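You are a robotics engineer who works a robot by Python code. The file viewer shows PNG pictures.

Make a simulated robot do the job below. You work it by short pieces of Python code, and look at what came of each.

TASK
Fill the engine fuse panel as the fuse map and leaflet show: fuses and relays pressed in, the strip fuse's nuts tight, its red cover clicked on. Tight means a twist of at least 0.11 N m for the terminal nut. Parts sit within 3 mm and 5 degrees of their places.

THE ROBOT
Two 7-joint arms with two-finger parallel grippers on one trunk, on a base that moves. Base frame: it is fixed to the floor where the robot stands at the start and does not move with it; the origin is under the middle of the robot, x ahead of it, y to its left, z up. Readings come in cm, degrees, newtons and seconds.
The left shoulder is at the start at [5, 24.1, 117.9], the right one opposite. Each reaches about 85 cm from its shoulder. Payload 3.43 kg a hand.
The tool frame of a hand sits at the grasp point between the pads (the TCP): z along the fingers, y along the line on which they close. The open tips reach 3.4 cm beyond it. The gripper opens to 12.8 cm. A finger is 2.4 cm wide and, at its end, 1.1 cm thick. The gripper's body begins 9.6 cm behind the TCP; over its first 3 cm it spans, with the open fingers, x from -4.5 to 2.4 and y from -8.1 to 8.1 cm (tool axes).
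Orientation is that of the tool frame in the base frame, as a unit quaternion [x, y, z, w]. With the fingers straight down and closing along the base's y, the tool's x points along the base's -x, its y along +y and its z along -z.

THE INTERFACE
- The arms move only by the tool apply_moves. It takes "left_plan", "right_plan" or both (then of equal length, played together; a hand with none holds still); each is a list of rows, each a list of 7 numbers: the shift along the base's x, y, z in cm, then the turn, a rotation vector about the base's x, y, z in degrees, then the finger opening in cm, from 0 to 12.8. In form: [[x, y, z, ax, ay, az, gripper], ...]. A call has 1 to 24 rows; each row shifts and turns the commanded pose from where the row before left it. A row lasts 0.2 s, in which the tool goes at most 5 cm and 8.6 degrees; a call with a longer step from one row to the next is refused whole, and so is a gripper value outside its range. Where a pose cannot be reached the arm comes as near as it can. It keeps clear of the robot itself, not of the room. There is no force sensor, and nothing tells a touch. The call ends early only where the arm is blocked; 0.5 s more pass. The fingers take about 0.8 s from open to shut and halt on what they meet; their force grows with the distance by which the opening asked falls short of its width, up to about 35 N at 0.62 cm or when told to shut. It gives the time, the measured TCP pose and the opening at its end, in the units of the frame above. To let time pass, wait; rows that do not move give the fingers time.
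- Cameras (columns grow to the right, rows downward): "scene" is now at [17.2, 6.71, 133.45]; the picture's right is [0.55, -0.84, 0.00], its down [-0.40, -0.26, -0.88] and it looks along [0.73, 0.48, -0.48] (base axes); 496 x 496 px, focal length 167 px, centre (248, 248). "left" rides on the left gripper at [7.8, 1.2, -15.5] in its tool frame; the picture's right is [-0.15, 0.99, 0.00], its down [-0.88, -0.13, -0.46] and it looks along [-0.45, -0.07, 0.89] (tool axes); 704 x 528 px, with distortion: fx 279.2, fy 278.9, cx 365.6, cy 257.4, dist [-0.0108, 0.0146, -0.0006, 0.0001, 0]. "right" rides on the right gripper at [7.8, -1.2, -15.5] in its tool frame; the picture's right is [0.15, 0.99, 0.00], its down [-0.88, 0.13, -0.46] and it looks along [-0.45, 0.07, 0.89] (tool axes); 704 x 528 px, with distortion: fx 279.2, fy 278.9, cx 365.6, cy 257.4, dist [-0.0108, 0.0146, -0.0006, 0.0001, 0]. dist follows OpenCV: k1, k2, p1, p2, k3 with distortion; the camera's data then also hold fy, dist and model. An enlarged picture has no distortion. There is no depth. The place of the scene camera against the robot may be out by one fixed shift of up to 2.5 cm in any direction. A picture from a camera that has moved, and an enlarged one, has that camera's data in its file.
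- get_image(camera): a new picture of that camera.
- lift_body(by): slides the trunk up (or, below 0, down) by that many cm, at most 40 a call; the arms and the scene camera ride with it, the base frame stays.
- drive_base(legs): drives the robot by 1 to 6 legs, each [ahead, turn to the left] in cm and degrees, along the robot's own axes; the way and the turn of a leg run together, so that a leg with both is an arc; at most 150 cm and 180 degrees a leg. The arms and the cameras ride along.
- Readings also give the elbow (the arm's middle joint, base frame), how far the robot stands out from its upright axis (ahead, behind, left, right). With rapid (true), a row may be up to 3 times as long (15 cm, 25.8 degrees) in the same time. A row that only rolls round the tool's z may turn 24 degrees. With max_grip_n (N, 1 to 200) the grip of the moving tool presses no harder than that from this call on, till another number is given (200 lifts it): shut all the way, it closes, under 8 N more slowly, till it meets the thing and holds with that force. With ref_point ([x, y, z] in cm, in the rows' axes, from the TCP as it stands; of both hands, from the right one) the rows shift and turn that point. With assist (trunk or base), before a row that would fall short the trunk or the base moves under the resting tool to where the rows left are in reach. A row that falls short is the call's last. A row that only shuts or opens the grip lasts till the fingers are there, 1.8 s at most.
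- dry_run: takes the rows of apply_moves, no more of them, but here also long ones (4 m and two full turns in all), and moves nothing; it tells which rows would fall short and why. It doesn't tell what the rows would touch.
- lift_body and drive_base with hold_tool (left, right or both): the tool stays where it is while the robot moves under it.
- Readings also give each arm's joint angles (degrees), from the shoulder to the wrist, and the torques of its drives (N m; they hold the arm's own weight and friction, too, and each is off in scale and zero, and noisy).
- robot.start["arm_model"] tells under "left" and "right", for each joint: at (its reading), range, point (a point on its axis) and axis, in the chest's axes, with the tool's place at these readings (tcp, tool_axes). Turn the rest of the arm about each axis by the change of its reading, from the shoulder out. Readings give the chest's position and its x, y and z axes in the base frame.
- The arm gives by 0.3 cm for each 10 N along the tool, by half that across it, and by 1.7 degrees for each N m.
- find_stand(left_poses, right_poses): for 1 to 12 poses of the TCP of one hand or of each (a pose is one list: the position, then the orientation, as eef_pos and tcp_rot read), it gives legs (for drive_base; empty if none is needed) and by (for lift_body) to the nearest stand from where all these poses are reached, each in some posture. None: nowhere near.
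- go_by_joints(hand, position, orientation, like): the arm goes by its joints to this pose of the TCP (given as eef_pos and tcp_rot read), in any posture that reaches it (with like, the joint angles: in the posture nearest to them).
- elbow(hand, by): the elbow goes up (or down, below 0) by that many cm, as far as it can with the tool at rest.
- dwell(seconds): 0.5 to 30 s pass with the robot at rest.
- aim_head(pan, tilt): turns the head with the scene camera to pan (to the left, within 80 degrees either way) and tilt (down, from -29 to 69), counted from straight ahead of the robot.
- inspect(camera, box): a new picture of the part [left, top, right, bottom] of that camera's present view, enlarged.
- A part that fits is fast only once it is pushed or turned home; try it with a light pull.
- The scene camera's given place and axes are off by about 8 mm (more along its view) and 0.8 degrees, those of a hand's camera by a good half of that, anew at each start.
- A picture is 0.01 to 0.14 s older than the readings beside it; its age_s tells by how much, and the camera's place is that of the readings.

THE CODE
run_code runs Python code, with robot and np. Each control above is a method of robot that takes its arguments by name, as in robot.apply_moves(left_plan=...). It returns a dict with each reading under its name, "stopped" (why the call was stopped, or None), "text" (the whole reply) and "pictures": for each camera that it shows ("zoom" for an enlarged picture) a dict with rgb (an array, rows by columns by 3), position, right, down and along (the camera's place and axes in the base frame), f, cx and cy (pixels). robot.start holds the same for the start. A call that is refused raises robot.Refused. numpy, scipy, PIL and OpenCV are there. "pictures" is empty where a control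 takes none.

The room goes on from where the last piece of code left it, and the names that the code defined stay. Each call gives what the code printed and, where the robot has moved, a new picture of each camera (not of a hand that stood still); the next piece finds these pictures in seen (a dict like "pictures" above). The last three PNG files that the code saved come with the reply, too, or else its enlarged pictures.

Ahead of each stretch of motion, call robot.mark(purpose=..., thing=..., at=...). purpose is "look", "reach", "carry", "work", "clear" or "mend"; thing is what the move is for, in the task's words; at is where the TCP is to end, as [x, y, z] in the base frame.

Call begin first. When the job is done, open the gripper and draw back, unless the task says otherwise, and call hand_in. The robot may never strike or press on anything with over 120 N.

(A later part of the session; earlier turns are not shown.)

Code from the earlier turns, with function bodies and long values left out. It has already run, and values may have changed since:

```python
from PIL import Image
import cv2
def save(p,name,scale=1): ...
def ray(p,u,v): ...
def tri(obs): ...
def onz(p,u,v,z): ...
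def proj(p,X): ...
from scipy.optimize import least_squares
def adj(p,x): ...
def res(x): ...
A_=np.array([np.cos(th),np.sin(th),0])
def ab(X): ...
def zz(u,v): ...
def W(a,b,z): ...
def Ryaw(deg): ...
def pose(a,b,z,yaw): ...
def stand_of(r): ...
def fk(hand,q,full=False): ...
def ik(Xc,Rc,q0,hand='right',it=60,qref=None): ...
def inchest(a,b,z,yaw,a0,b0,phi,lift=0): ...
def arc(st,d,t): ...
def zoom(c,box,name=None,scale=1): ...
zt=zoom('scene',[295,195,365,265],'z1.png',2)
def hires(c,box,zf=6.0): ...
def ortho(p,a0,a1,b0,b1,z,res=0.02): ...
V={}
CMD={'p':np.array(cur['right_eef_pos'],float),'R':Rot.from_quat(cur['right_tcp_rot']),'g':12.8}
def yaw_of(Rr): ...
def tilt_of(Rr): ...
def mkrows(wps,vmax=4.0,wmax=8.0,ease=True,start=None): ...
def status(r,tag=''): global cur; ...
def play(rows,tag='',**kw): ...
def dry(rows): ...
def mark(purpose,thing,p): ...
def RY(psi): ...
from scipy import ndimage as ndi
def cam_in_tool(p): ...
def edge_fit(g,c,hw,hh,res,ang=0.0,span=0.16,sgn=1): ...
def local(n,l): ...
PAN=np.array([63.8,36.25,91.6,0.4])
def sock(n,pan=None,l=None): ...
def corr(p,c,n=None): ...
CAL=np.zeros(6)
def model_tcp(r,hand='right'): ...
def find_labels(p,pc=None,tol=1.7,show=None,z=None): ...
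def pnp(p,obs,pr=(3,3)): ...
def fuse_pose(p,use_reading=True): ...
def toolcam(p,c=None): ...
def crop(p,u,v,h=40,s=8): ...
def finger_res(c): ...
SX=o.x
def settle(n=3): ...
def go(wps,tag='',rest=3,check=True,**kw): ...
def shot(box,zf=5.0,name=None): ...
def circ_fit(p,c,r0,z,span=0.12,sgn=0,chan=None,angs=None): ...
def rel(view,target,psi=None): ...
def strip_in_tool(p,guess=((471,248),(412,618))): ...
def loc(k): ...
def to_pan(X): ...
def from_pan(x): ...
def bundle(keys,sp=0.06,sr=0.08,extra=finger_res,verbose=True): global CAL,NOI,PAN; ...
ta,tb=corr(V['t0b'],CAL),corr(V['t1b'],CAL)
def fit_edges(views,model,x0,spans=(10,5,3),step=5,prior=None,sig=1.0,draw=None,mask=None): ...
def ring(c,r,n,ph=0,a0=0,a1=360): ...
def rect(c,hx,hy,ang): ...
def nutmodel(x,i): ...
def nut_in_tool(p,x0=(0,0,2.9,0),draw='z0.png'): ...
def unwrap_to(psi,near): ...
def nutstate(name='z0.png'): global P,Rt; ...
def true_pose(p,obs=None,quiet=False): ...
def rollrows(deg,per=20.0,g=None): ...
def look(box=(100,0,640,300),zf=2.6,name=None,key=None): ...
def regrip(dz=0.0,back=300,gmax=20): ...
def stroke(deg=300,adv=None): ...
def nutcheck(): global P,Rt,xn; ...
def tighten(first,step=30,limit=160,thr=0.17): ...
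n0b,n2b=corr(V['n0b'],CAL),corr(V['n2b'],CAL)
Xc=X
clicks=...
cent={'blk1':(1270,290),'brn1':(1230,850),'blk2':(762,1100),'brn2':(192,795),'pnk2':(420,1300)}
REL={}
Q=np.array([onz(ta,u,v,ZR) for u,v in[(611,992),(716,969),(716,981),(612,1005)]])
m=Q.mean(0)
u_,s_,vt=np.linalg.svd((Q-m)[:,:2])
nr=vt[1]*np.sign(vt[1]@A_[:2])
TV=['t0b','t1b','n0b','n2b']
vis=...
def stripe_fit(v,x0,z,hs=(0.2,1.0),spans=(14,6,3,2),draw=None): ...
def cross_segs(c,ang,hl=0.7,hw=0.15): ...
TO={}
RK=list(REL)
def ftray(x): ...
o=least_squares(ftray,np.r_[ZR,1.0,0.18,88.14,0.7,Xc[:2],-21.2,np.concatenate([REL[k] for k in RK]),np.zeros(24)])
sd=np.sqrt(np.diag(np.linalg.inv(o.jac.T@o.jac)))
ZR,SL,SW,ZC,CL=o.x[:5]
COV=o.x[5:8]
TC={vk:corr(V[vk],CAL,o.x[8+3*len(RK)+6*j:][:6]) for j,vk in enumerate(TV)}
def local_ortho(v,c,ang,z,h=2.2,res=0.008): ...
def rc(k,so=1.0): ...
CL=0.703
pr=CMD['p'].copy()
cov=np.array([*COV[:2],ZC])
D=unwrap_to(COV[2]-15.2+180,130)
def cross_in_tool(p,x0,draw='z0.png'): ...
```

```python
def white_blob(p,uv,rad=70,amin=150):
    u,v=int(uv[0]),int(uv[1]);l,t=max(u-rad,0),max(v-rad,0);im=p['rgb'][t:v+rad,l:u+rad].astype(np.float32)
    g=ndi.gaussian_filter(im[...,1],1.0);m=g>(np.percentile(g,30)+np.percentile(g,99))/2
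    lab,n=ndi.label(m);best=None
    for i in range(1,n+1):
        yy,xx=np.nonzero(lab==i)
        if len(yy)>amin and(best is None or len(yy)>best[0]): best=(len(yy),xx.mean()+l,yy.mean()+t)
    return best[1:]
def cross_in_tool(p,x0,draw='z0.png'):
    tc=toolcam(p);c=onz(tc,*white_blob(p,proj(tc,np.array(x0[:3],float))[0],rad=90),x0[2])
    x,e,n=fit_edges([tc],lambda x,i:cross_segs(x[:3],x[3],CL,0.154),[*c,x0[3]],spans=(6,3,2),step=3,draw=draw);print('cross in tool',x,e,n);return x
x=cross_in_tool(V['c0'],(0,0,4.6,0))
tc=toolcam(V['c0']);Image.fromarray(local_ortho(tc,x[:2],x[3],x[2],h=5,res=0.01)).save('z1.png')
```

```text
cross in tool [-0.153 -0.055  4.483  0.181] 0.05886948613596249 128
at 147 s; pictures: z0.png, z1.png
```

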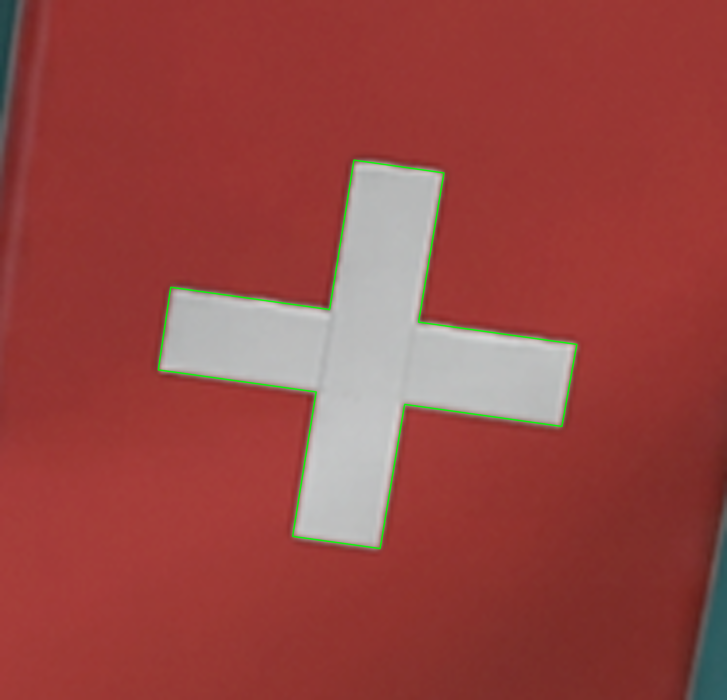

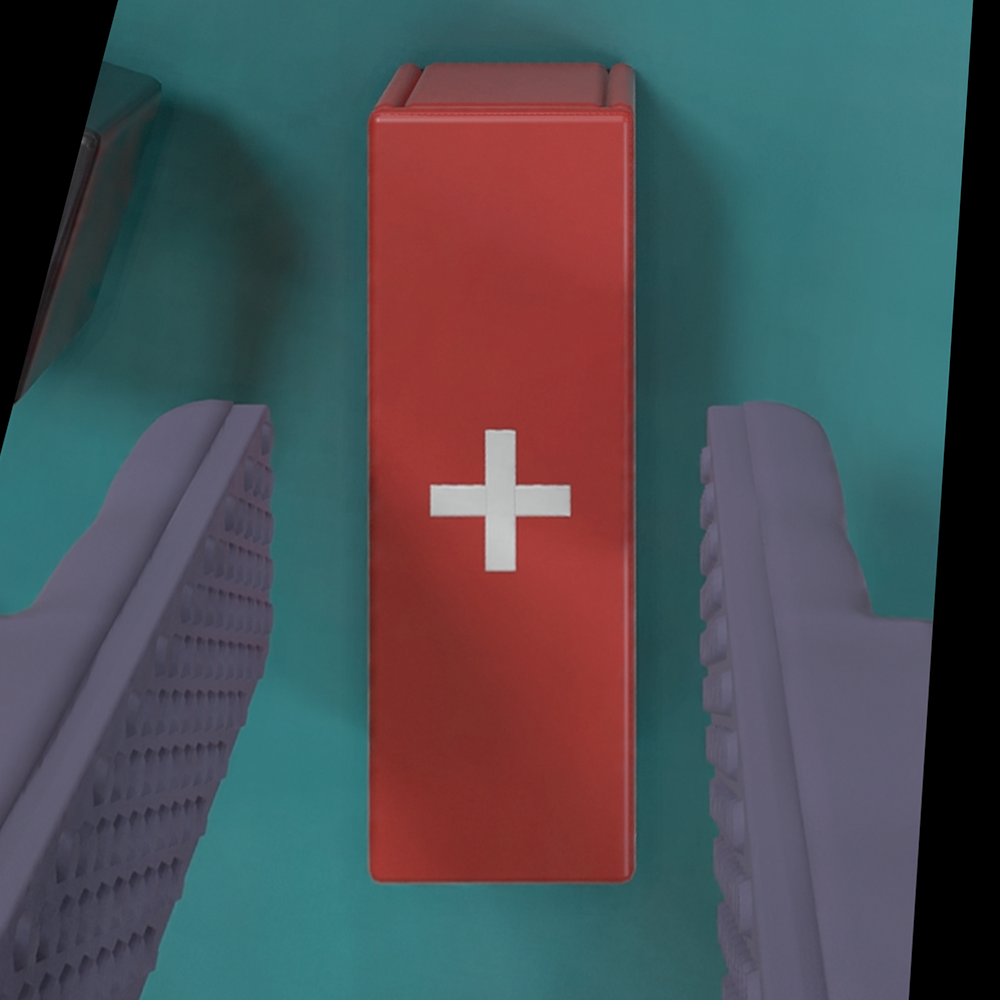

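```python
go([dict(p=CMD['p']+CMD['R'].apply([x[0],x[1],x[2]-1.75]),n=3)],'at cover',rest=1)
play([[0,0,0,0,0,0,0.0]],'close',max_grip_n=30)
COVT=np.array([-2.45,-5.45])
hov=from_pan([*COVT,1.75+2.8+2.05+0.7])
mark('carry','red cover',from_pan([*COVT,4.55]))
D=unwrap_to(180+PAN[3],36)
go([dict(p=CMD['p']+[0,0,6],v=2.0),dict(p=W(79,16,100),dyaw=D*0.45,v=3.8),dict(p=hov+W(1.0,-1.0,1.7),dyaw=D*0.48,v=3.8),dict(p=hov,dyaw=D*0.07,v=1.2)],'over strip',rest=4)
P,Rt=look(box=(20,0,440,260));V['c1']=shot([320,150,430,320],6.0);xc=cross_in_tool(V['c1'],(0,0,1.75,0))
cb=np.array([xc[0],xc[1],xc[2]+2.82]);print('cover bottom',to_pan(P+Rt.apply(cb)),'yaw',yaw_of(Rt)-xc[3]-PAN[3])
Image.fromarray(local_ortho(toolcam(V['c1']),xc[:2],xc[3],xc[2],h=5,res=0.01)).save('z1.png')
```

```text
at cover t=147.6 abz=[94.901  1.034 89.7  ] yaw=143.82 tilt=[ 0.107 -0.306] w=4.0 err=[ 0.084  0.186 -0.32 ] rerr=[-0.306 -0.106  0.301] stop=None
    q [85.4, 105.6, -94.4, 83.5, 92.0, -81.3, -107.8] tau [1.9, 1.16, 5.34, -0.78, 0.03, -0.01, -0.03] elbow [ 69.754 -14.9   117.7  ] chest z 117.53
close t=148.6 abz=[94.908  1.022 89.75 ] yaw=143.82 tilt=[ 0.107 -0.306] w=2.61 err=[ 0.091  0.174 -0.27 ] rerr=[-0.306 -0.106  0.301] stop=None
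    q [85.4, 105.7, -94.3, 83.5, 92.0, -81.4, -107.8] tau [2.21, 1.22, 6.01, -1.0, -0.12, -0.12, 0.02] elbow [ 69.355 -14.957 118.01 ] chest z 117.53
over strip t=152.9 abz=[62.175 30.588 97.65 ] yaw=-179.57 tilt=[-0.099  0.128] w=2.61 err=[ 0.061 -0.018 -0.148] rerr=[0.129 0.099 0.235] stop=None
    q [89.3, 64.5, -81.2, 132.1, 95.2, -96.1, -54.3] tau [8.88, -0.47, 4.05, -1.17, -0.01, -0.08, 0.04] elbow [ 78.311   5.573 117.8  ] chest z 117.67
   vision: 17 sockets rms 0.04px tcp(pan)=[-2.402 -5.519  7.162] yaw=-179.80 tilt=[-0.088  0.2  ] true-cmd=[ 0.048 -0.069 -0.138]
cross in tool [ 0.079 -0.017  1.623 -0.118] 0.24369262852513046 144
cover bottom [-2.33  -5.486  2.719] yaw -179.67715691114284
at 153 s; pictures: scene, right, z0.png, z1.png
```

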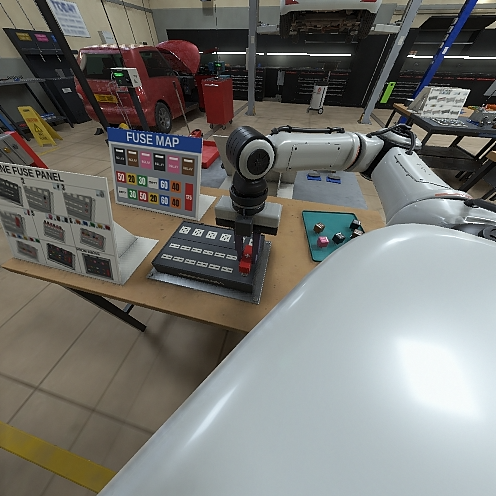

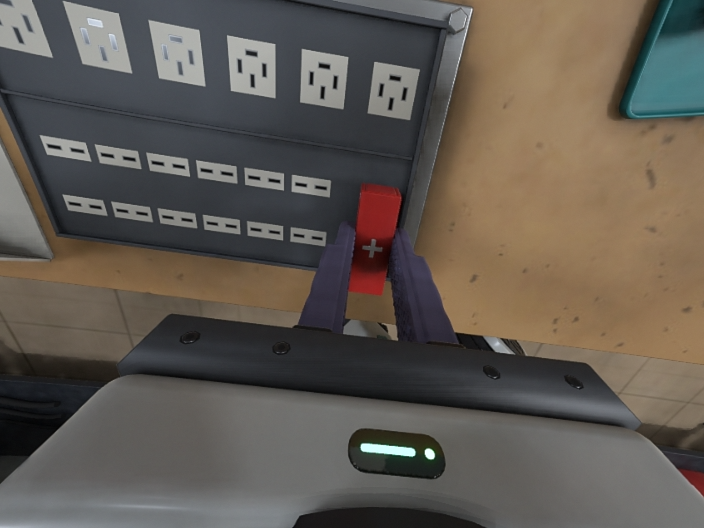

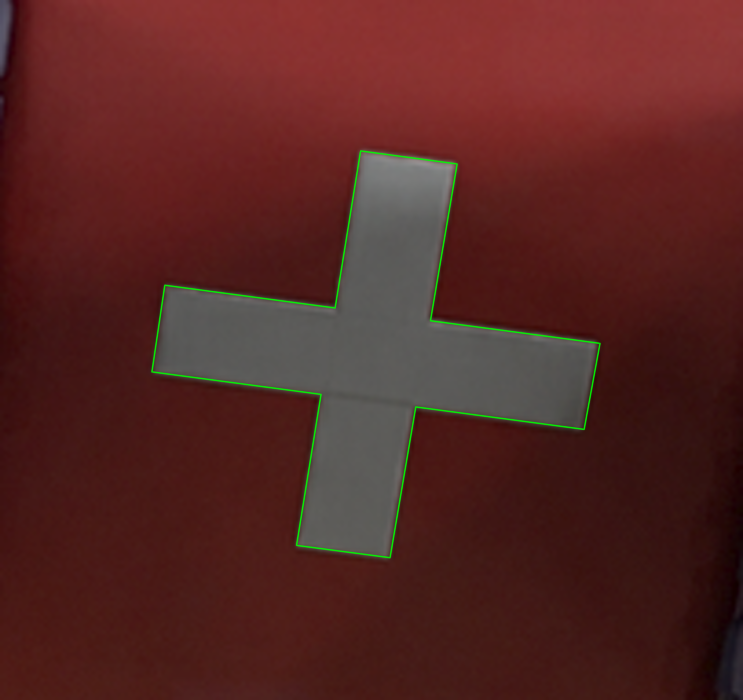

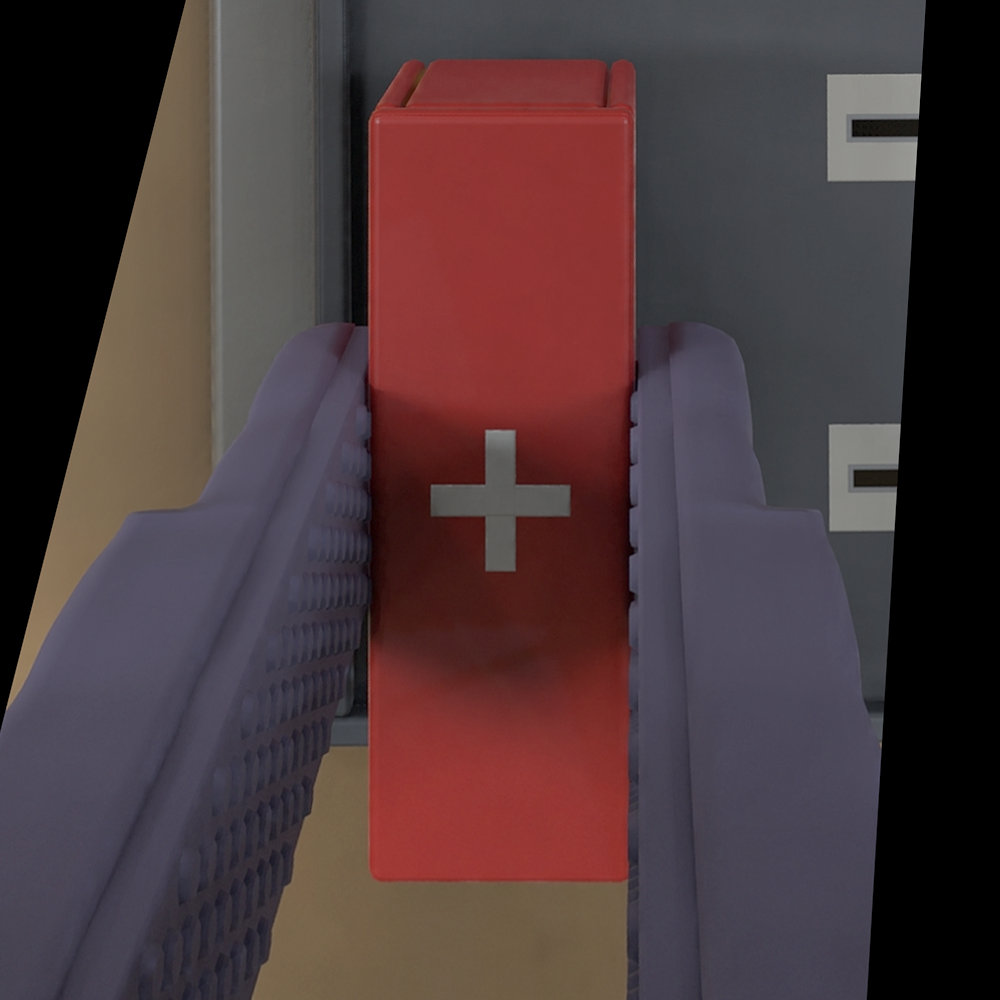

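```python
def covstate():
    global P,Rt
    P,Rt=look(box=(20,0,440,260));p=shot([320,150,430,320],6.0);x=cross_in_tool(p,xc,draw=None)
    Image.fromarray(local_ortho(toolcam(p),xc[:2],xc[3],xc[2],h=5,res=0.0125)).save('z0.png');print('   cross',to_pan(P+Rt.apply(x[:3])))
d=from_pan([*COVT,2.719])-(P+Rt.apply(cb))
go([dict(p=CMD['p']+d+[0,0,-0.3],dyaw=-0.25,n=1),dict(p=CMD['p']+d+[0,0,-2.3],n=5)],'cover on',rest=3);covstate()
```

```text
cover on t=154.8 abz=[62.023 30.64  95.38 ] yaw=-179.57 tilt=[-0.099  0.128] w=2.61 err=[ 0.03  -0.002 -0.118] rerr=[0.129 0.098 0.485] stop=None
    q [86.2, 64.5, -82.9, 132.6, 91.2, -93.6, -54.1] tau [9.04, 0.77, 4.46, -0.44, -0.06, -0.12, 0.03] elbow [ 78.406   4.894 117.3  ] chest z 117.67
   vision: 15 sockets rms 0.04px tcp(pan)=[-2.566 -5.459  4.861] yaw=-179.80 tilt=[-0.093  0.181] true-cmd=[ 0.004 -0.044 -0.139]
cross in tool [ 0.079 -0.017  1.622 -0.101] 0.24173322990651191 144
   cross [-2.49  -5.436  3.239]
at 155 s; pictures: scene, right, z0.png
```

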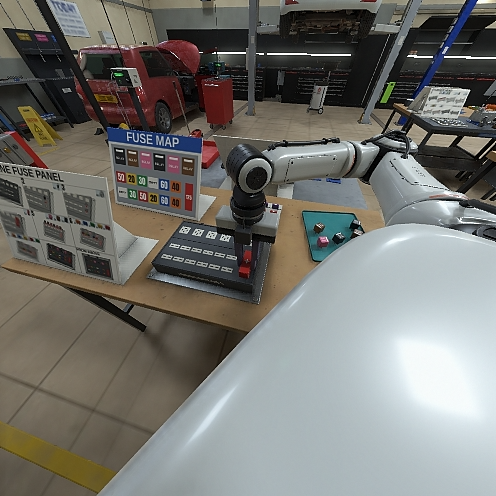

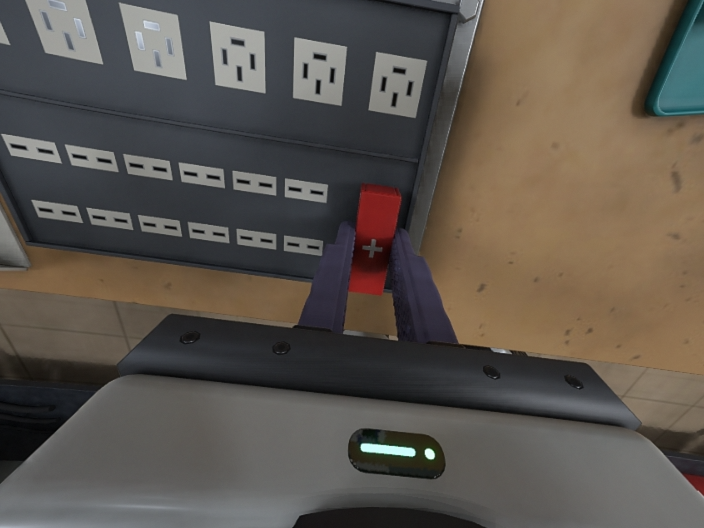

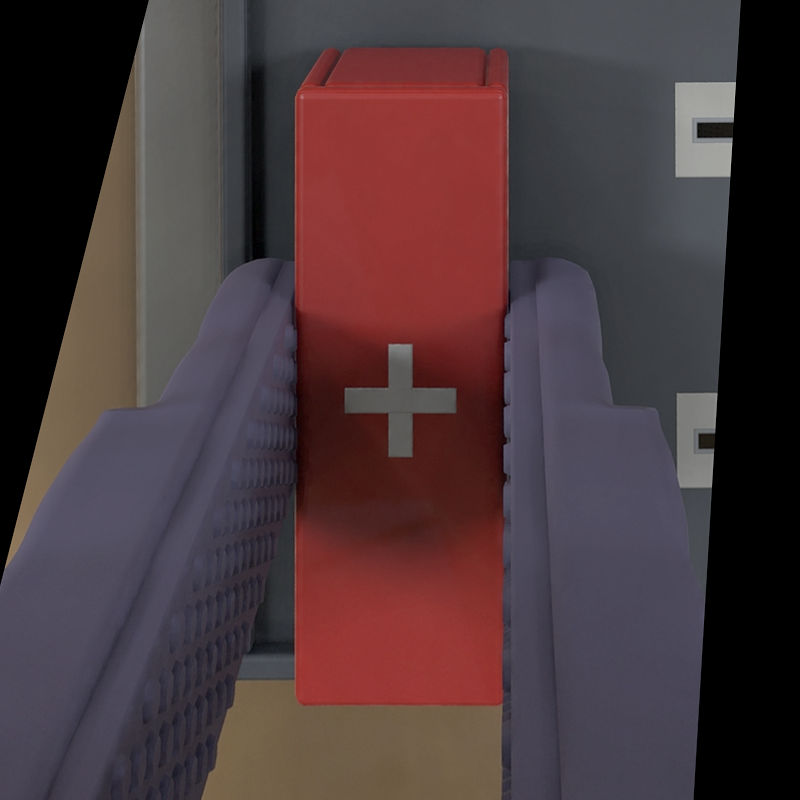

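```python
mark('work','red cover',from_pan([*COVT,4.45]))
go([dict(p=CMD['p']+W(0.04,-0.01,-0.2),n=1),dict(p=CMD['p']+W(0.04,-0.01,-0.8),n=3)],'press cover',rest=2);covstate()
```

```text
press cover t=156.1 abz=[62.119 30.687 94.93 ] yaw=-179.57 tilt=[0.242 0.084] w=2.61 err=[0.085 0.055 0.232] rerr=[ 0.083 -0.242  0.485] stop=None
    q [85.6, 64.4, -83.3, 132.5, 90.3, -93.3, -54.1] tau [6.86, -0.03, 2.47, -0.74, -0.12, 0.0, 0.05] elbow [ 77.938   5.384 116.9  ] chest z 117.68
   vision: 14 sockets rms 0.04px tcp(pan)=[-2.498 -5.46   4.411] yaw=-179.80 tilt=[0.164 0.05 ] true-cmd=[ 0.033 -0.036  0.211]
cross in tool [ 0.078 -0.018  1.625 -0.053] 0.2375366995475079 144
   cross [-2.415 -5.441  2.786]
at 156 s; pictures: scene, right, z0.png
```

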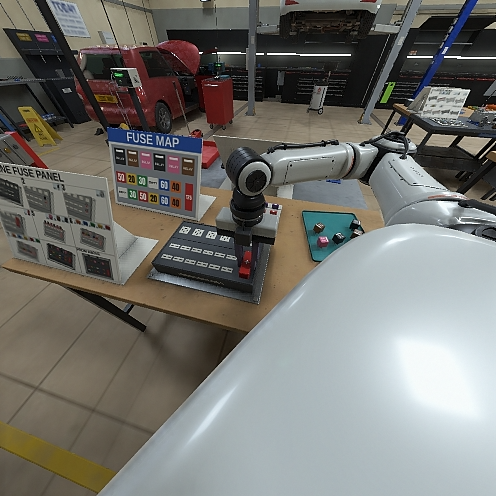

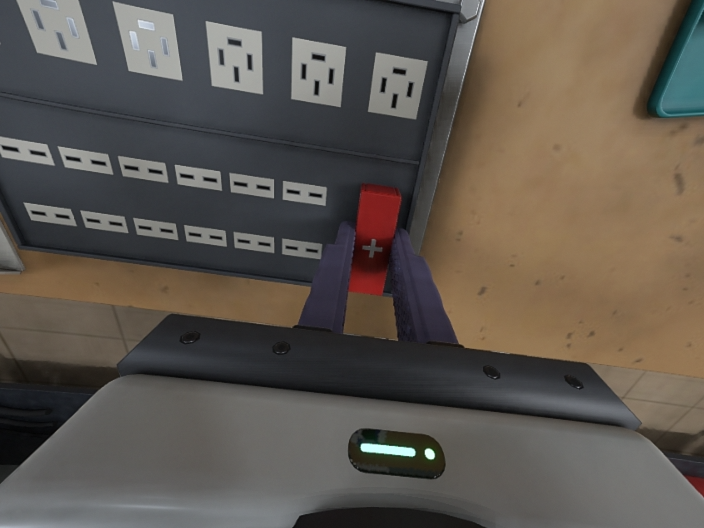

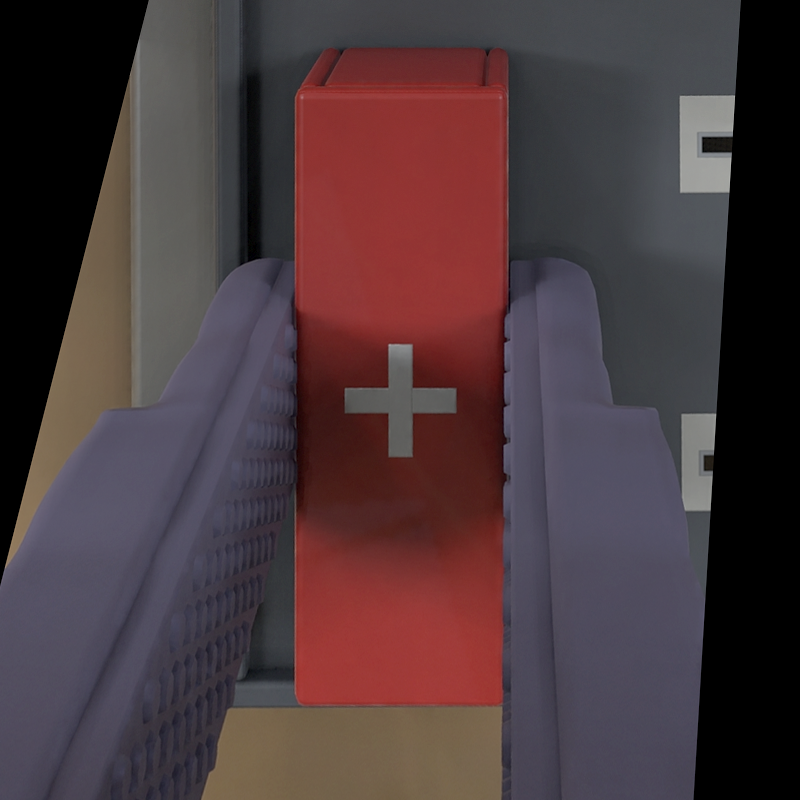

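```python
go([dict(p=CMD['p']+W(0,0,-0.5),n=2)],'press cover',rest=2);covstate()
give=(P-CMD['p'])[2]+0.139
go([dict(p=CMD['p']+W(0,0,give+0.15),n=2)],'pull cover',rest=3);covstate()
```

```text
press cover t=157.0 abz=[62.109 30.689 94.93 ] yaw=-179.57 tilt=[0.242 0.084] w=2.61 err=[0.076 0.057 0.732] rerr=[ 0.083 -0.242  0.485] stop=None
    q [85.4, 64.4, -83.2, 132.4, 90.2, -93.3, -54.3] tau [3.72, 0.09, 0.29, -0.79, -0.45, 0.66, -0.04] elbow [ 77.879   5.358 116.86 ] chest z 117.66
   vision: 14 sockets rms 0.03px tcp(pan)=[-2.5   -5.462  4.41 ] yaw=-179.80 tilt=[0.187 0.093] true-cmd=[ 0.031 -0.037  0.71 ]
cross in tool [ 0.072 -0.016  1.638 -0.074] 0.24633554016016096 144
   cross [-2.423 -5.443  2.772]
pull cover t=158.1 abz=[62.029 30.701 95.24 ] yaw=-179.57 tilt=[0.015 0.114] w=2.61 err=[-0.004  0.069  0.044] rerr=[ 0.114 -0.015  0.485] stop=None
    q [85.7, 64.6, -82.8, 132.7, 90.7, -93.5, -54.1] tau [8.08, 0.23, 4.33, -0.5, 0.21, 0.04, -0.05] elbow [ 78.268   5.035 116.64 ] chest z 117.68
   vision: 14 sockets rms 0.05px tcp(pan)=[-2.553 -5.493  4.634] yaw=-179.81 tilt=[-0.024  0.227] true-cmd=[-0.022 -0.069 -0.064]
cross in tool [ 0.077 -0.018  1.626 -0.07 ] 0.23853992853363537 144
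   cross [-2.476 -5.468  3.008]
at 158 s; pictures: scene, z0.png
```

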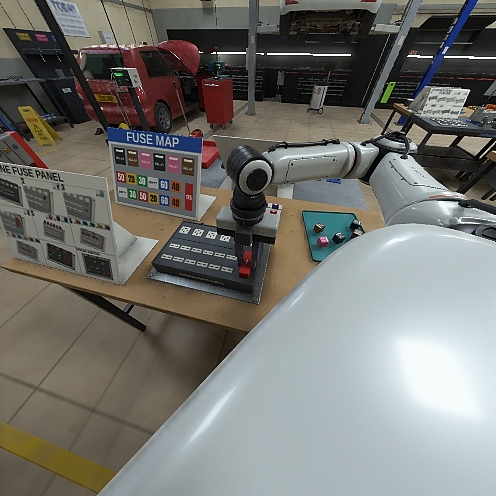

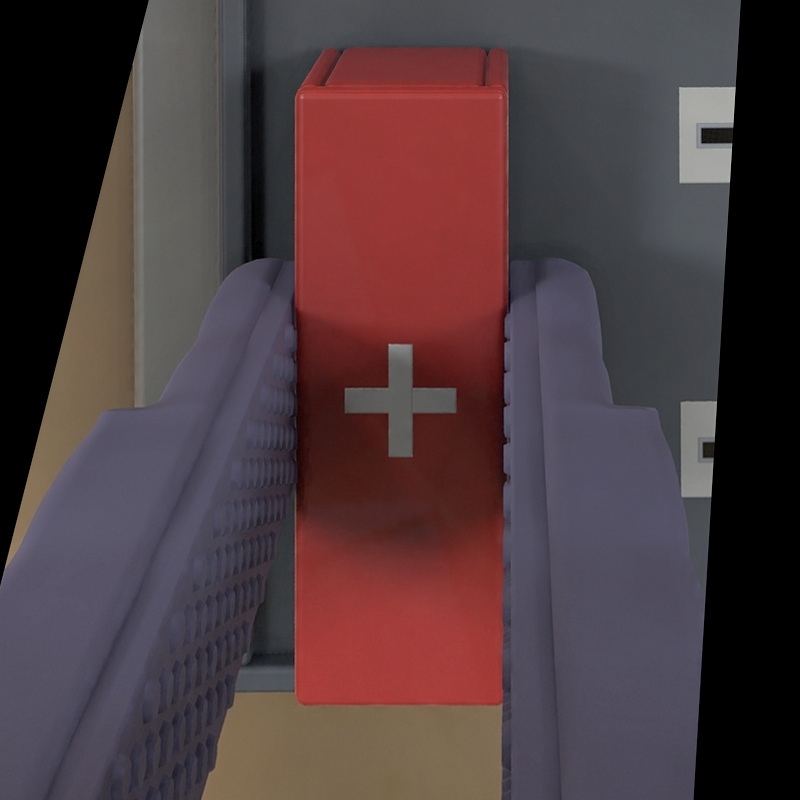

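```python
mark('mend','red cover',from_pan([*COVT,4.4]))
def zstate(tag=''):
    global P,Rt
    P,Rt=look(box=(200,20,440,260),zf=2.2);c=to_pan(P+Rt.apply(xc[:3]));print('   ==>',tag,'cross',c,'give',round((P-CMD['p'])[2],3));return c
go([dict(p=CMD['p']+W(0,0,2.2),n=3)],'lift cover',rest=2);c=zstate()
d=from_pan([*COVT,3.55])-from_pan(c)
go([dict(p=CMD['p']+d,n=4)],'down',rest=2);c=zstate()
for dz in(-0.3,-0.2,-0.2,-0.2):
    lat=(from_pan([*COVT,0])-from_pan([c[0],c[1],0]))*0.5
    go([dict(p=CMD['p']+lat+[0,0,dz],n=1)],'down',rest=1);c=zstate()
covstate()
```

```text
lift cover t=159.2 abz=[61.99  30.556 97.26 ] yaw=-179.57 tilt=[-0.099  0.128] w=2.61 err=[-0.044 -0.076 -0.136] rerr=[0.129 0.098 0.485] stop=None
    q [88.9, 64.4, -82.2, 132.4, 94.3, -95.2, -53.9] tau [8.67, -0.26, 4.34, -1.25, -0.1, -0.05, -0.06] elbow [ 78.148   5.202 117.96 ] chest z 117.85
   vision: 9 sockets rms 0.03px tcp(pan)=[-2.577 -5.5    6.727] yaw=-179.82 tilt=[-0.112  0.155] true-cmd=[-0.047 -0.075 -0.171]
   ==>  cross [-2.502 -5.478  5.105] give -0.171
down t=160.5 abz=[62.1   30.578 95.63 ] yaw=-179.57 tilt=[-0.099  0.128] w=2.61 err=[ 0.014 -0.082 -0.212] rerr=[0.129 0.098 0.485] stop=None
    q [86.9, 64.6, -83.4, 132.4, 91.5, -93.5, -54.3] tau [8.5, 0.23, 4.13, -0.25, -0.01, -0.13, 0.05] elbow [ 78.279   5.074 117.46 ] chest z 117.85
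   vision: 9 sockets rms 0.03px tcp(pan)=[-2.459 -5.441  5.164] yaw=-179.79 tilt=[-0.093  0.201] true-cmd=[ 0.02  -0.045 -0.18 ]
   ==>  cross [-2.383 -5.418  3.541] give -0.18
down t=161.2 abz=[61.955 30.617 95.44 ] yaw=-179.57 tilt=[-0.099  0.128] w=2.61 err=[-0.097 -0.027 -0.102] rerr=[0.129 0.098 0.485] stop=None
    q [86.5, 64.6, -83.6, 132.6, 91.1, -93.2, -54.2] tau [8.32, 1.09, 4.37, -0.91, 0.01, -0.06, -0.05] elbow [ 78.377   5.472 117.21 ] chest z 117.85
   vision: 8 sockets rms 0.04px tcp(pan)=[-2.557 -5.461  4.926] yaw=-179.79 tilt=[-0.106  0.174] true-cmd=[-0.044 -0.049 -0.118]
   ==>  cross [-2.481 -5.439  3.303] give -0.118
down t=161.8 abz=[62.072 30.627 95.23 ] yaw=-179.57 tilt=[-0.099  0.128] w=2.61 err=[ 0.004 -0.012 -0.112] rerr=[0.129 0.098 0.485] stop=None
    q [86.3, 64.6, -83.7, 132.6, 90.7, -93.0, -54.2] tau [8.38, 0.23, 4.32, -0.61, -0.07, -0.09, -0.03] elbow [ 78.168   5.352 117.32 ] chest z 117.85
   vision: 7 sockets rms 0.03px tcp(pan)=[-2.53  -5.456  4.741] yaw=-179.83 tilt=[-0.106  0.162] true-cmd=[-0.033 -0.038 -0.103]
   ==>  cross [-2.454 -5.434  3.118] give -0.103
down t=162.4 abz=[62.131 30.58  95.18 ] yaw=-179.57 tilt=[-0.099  0.128] w=2.61 err=[ 0.062 -0.051  0.038] rerr=[0.129 0.098 0.485] stop=None
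    q [86.0, 64.8, -83.9, 132.7, 90.4, -92.8, -54.3] tau [8.16, 0.57, 4.07, -0.48, -0.08, -0.06, 0.02] elbow [ 78.108   5.016 117.12 ] chest z 117.85
   vision: 7 sockets rms 0.03px tcp(pan)=[-2.508 -5.494  4.574] yaw=-179.82 tilt=[-0.106  0.181] true-cmd=[-0.013 -0.068 -0.07 ]
   ==>  cross [-2.432 -5.472  2.951] give -0.07
down t=162.8 abz=[62.145 30.555 95.02 ] yaw=-179.57 tilt=[0. 0.] w=2.61 err=[ 0.085 -0.086  0.078] rerr=[0.    0.    0.485] stop=None
    q [85.9, 64.4, -84.0, 132.5, 90.1, -92.9, -54.1] tau [8.19, -0.12, 3.84, -0.42, -0.14, 0.19, 0.01] elbow [ 78.317   5.177 117.1  ] chest z 117.85
   vision: 7 sockets rms 0.05px tcp(pan)=[-2.495 -5.468  4.43 ] yaw=-179.83 tilt=[0.03  0.119] true-cmd=[ 0.009 -0.052 -0.014]
   ==>  cross [-2.415 -5.447  2.807] give -0.014
   vision: 14 sockets rms 0.06px tcp(pan)=[-2.49  -5.473  4.426] yaw=-179.81 tilt=[0.007 0.156] true-cmd=[ 0.014 -0.058 -0.018]
cross in tool [ 0.076 -0.017  1.632 -0.014] 0.2364602771917353 144
   cross [-2.414 -5.451  2.795]
at 163 s; pictures: scene, z0.png
```

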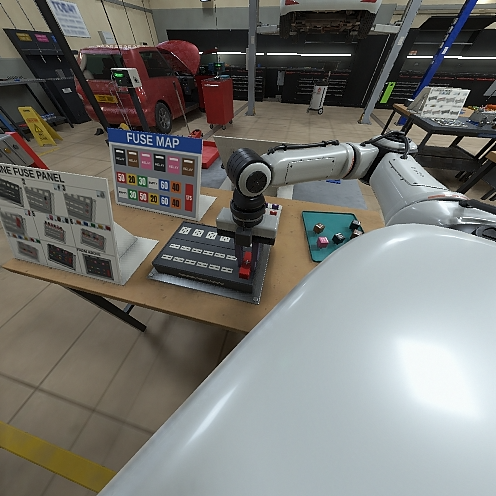

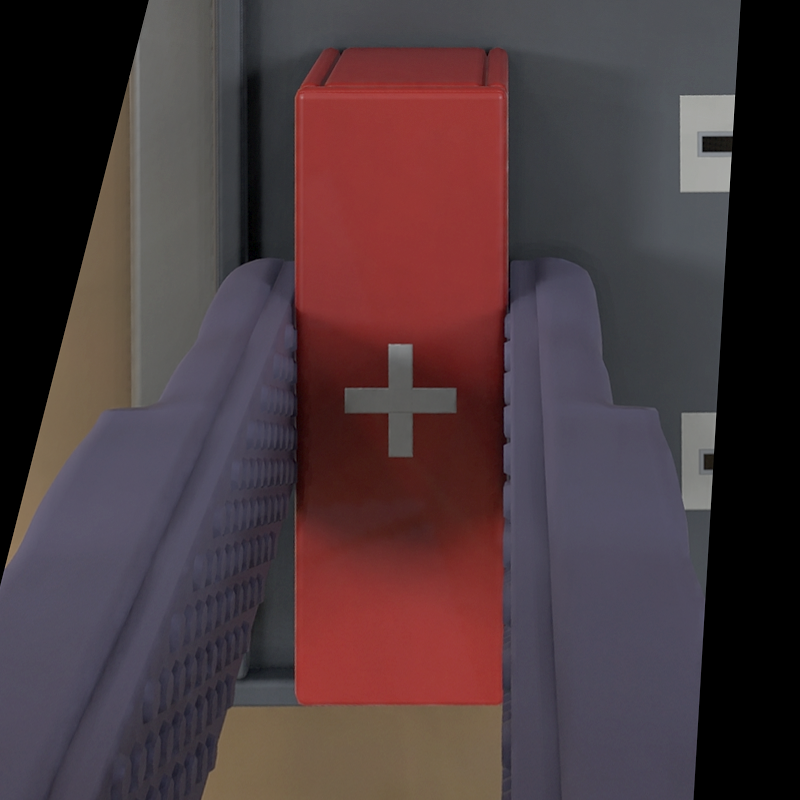

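```python
ang=COV[2];ex=np.array([np.cos(np.radians(ang)),np.sin(np.radians(ang)),0]);ey=np.array([-ex[1],ex[0],0]);c0=np.array([*COV[:2],ZC])
ims=[]
for vk,v in list(TC.items())+[('scene',adj(zt,SX))]:
    side=np.sign((v['position']-c0)@ey);t=np.arange(-4.5,4.5,0.01);h=np.arange(0.4,-3.6,-0.01)
    G=c0+side*1.34*ey+t[None,:,None]*ex+h[:,None,None]*np.array([0,0,1.])
    uv=proj(v,G.reshape(-1,3)).reshape(len(h),len(t),2).astype(np.float32);im=cv2.remap(v['rgb'],uv[...,0],uv[...,1],cv2.INTER_CUBIC)
    s=(im[...,0].astype(float)-im[...,1])[:,150:400].mean(1);g=np.gradient(ndi.gaussian_filter1d(s,2));k=200+g[200:].argmin()
    d=v['position']-(c0+side*1.34*ey);print(vk,side,'bottom edge at',round(h[k],2),'view angle',round(np.degrees(np.arctan2(abs(d@ey),d[2])),1))
    ims.append(np.clip((im/255.)**0.6*255,0,255).astype(np.uint8))
Image.fromarray(np.vstack([np.hstack(ims[:2]),np.hstack(ims[2:4])])).save('z0.png')
zs=hires('scene',[228,245,268,285],6.0);Image.fromarray(cv2.resize(np.clip((zs['rgb'][124:372,124:372]/255.)**0.7*255,0,255).astype(np.uint8),None,fx=4,fy=4,interpolation=cv2.INTER_CUBIC)).save('z1.png')
Image.fromarray(cv2.resize(np.clip((zt['rgb'][130:280,215:365]/255.)**0.7*255,0,255).astype(np.uint8),None,fx=6,fy=6,interpolation=cv2.INTER_CUBIC)).save('z2.png')
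```

```text
t0b 1.0 bottom edge at -2.62 view angle 17.5
t1b 1.0 bottom edge at -2.61 view angle 22.4
n0b -1.0 bottom edge at -2.61 view angle 27.2
n2b -1.0 bottom edge at -2.61 view angle 17.7
scene -1.0 bottom edge at -2.73 view angle 19.5
at 163 s; pictures: z0.png, z1.png, z2.png
```

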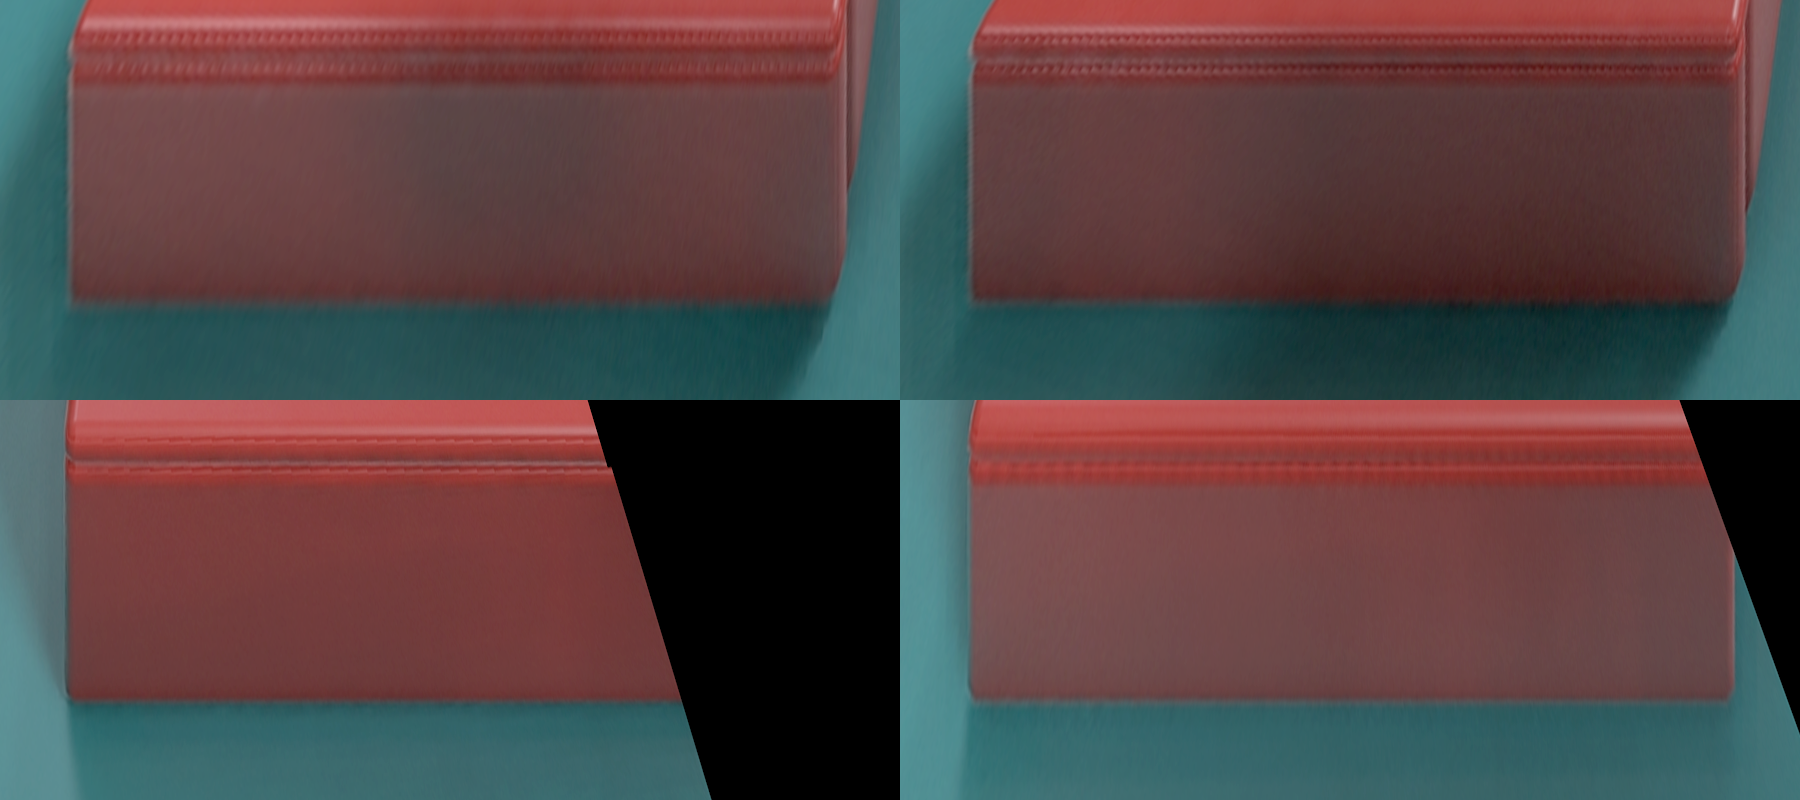

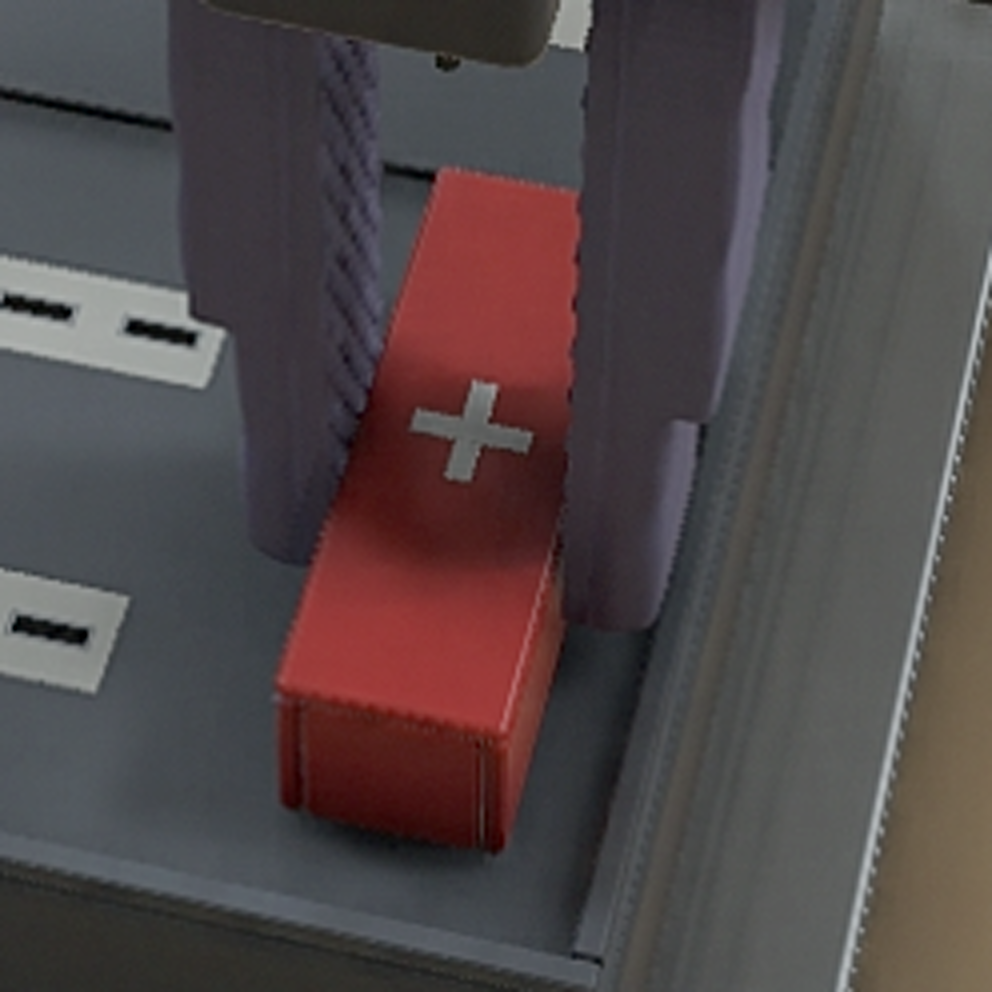

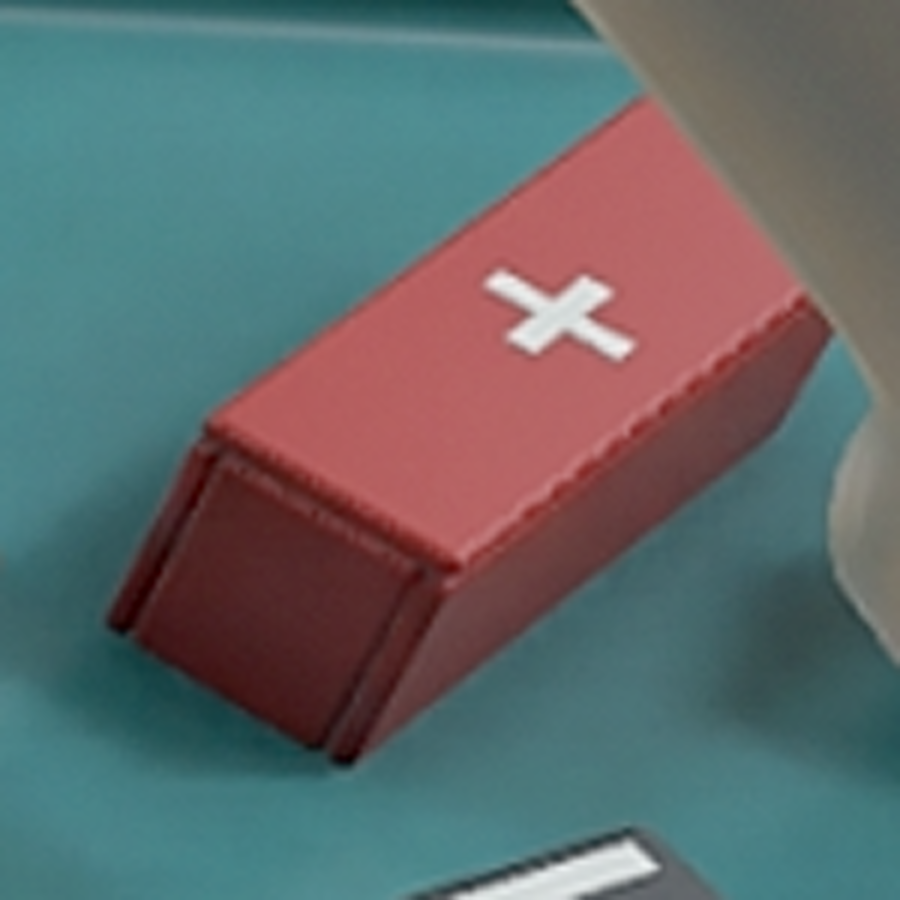

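```python
mark('work','red cover',from_pan([*COVT,4.41]))
go([dict(p=CMD['p']+W(0,0,-0.75),n=3)],'press cover',rest=2);c=zstate()
give=(P-CMD['p'])[2]
go([dict(p=CMD['p']+W(0,0,give+0.08),n=3)],'ease',rest=2);c=zstate()
for i in range(2):
    if c[2]>2.83: break
    go([dict(p=CMD['p']+W(0,0,0.06),n=1)],'light pull',rest=2);c=zstate()
covstate()
```

```text
press cover t=163.9 abz=[62.133 30.548 95.02 ] yaw=-179.57 tilt=[0.128 0.099] w=2.61 err=[ 0.073 -0.093  0.828] rerr=[ 0.098 -0.129  0.485] stop=None
    q [85.7, 64.4, -83.9, 132.4, 90.0, -92.9, -54.3] tau [3.87, 0.18, -0.08, -0.53, -0.34, 0.61, -0.02] elbow [ 78.317   5.177 117.1  ] chest z 117.93
   vision: 7 sockets rms 0.03px tcp(pan)=[-2.503 -5.459  4.41 ] yaw=-179.81 tilt=[0.17  0.107] true-cmd=[ 0.    -0.044  0.716]
   ==>  cross [-2.42  -5.439  2.788] give 0.716
ease t=165.0 abz=[62.143 30.545 95.02 ] yaw=-179.57 tilt=[0.015 0.114] w=2.61 err=[ 0.082 -0.096  0.032] rerr=[ 0.114 -0.015  0.485] stop=None
    q [85.7, 64.5, -83.8, 132.6, 90.1, -93.0, -54.1] tau [8.06, 0.6, 4.55, -0.92, 0.07, -0.06, -0.08] elbow [ 78.18    5.359 116.85 ] chest z 117.89
   vision: 7 sockets rms 0.03px tcp(pan)=[-2.498 -5.459  4.411] yaw=-179.82 tilt=[0.098 0.085] true-cmd=[ 0.005 -0.044 -0.079]
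   ==>  cross [-2.417 -5.44   2.789] give -0.079
light pull t=165.7 abz=[62.143 30.545 95.02 ] yaw=-179.57 tilt=[0.015 0.114] w=2.61 err=[ 0.082 -0.096 -0.028] rerr=[ 0.114 -0.015  0.485] stop=None
    q [85.7, 64.5, -83.8, 132.6, 90.1, -92.9, -54.1] tau [8.5, 0.67, 4.21, -0.83, -0.03, -0.19, 0.02] elbow [ 78.2     5.354 116.95 ] chest z 117.9
   vision: 7 sockets rms 0.03px tcp(pan)=[-2.498 -5.459  4.411] yaw=-179.81 tilt=[0.09  0.085] true-cmd=[ 0.006 -0.044 -0.139]
   ==>  cross [-2.416 -5.44   2.789] give -0.139
light pull t=166.4 abz=[62.143 30.545 95.02 ] yaw=-179.57 tilt=[0.015 0.114] w=2.61 err=[ 0.082 -0.096 -0.088] rerr=[ 0.114 -0.015  0.485] stop=None
    q [85.7, 64.5, -83.8, 132.6, 90.1, -93.0, -54.1] tau [8.93, 0.43, 5.31, -0.81, -0.08, -0.2, -0.01] elbow [ 78.2     5.354 116.95 ] chest z 117.9
   vision: 7 sockets rms 0.03px tcp(pan)=[-2.498 -5.459  4.412] yaw=-179.81 tilt=[0.087 0.085] true-cmd=[ 0.006 -0.044 -0.198]
   ==>  cross [-2.416 -5.44   2.789] give -0.198
   vision: 14 sockets rms 0.03px tcp(pan)=[-2.495 -5.462  4.413] yaw=-179.80 tilt=[0.087 0.088] true-cmd=[ 0.009 -0.047 -0.197]
cross in tool [ 0.077 -0.019  1.627 -0.036] 0.24759052091135117 144
   cross [-2.415 -5.44   2.787]
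at 166 s; pictures: scene, z0.png
```

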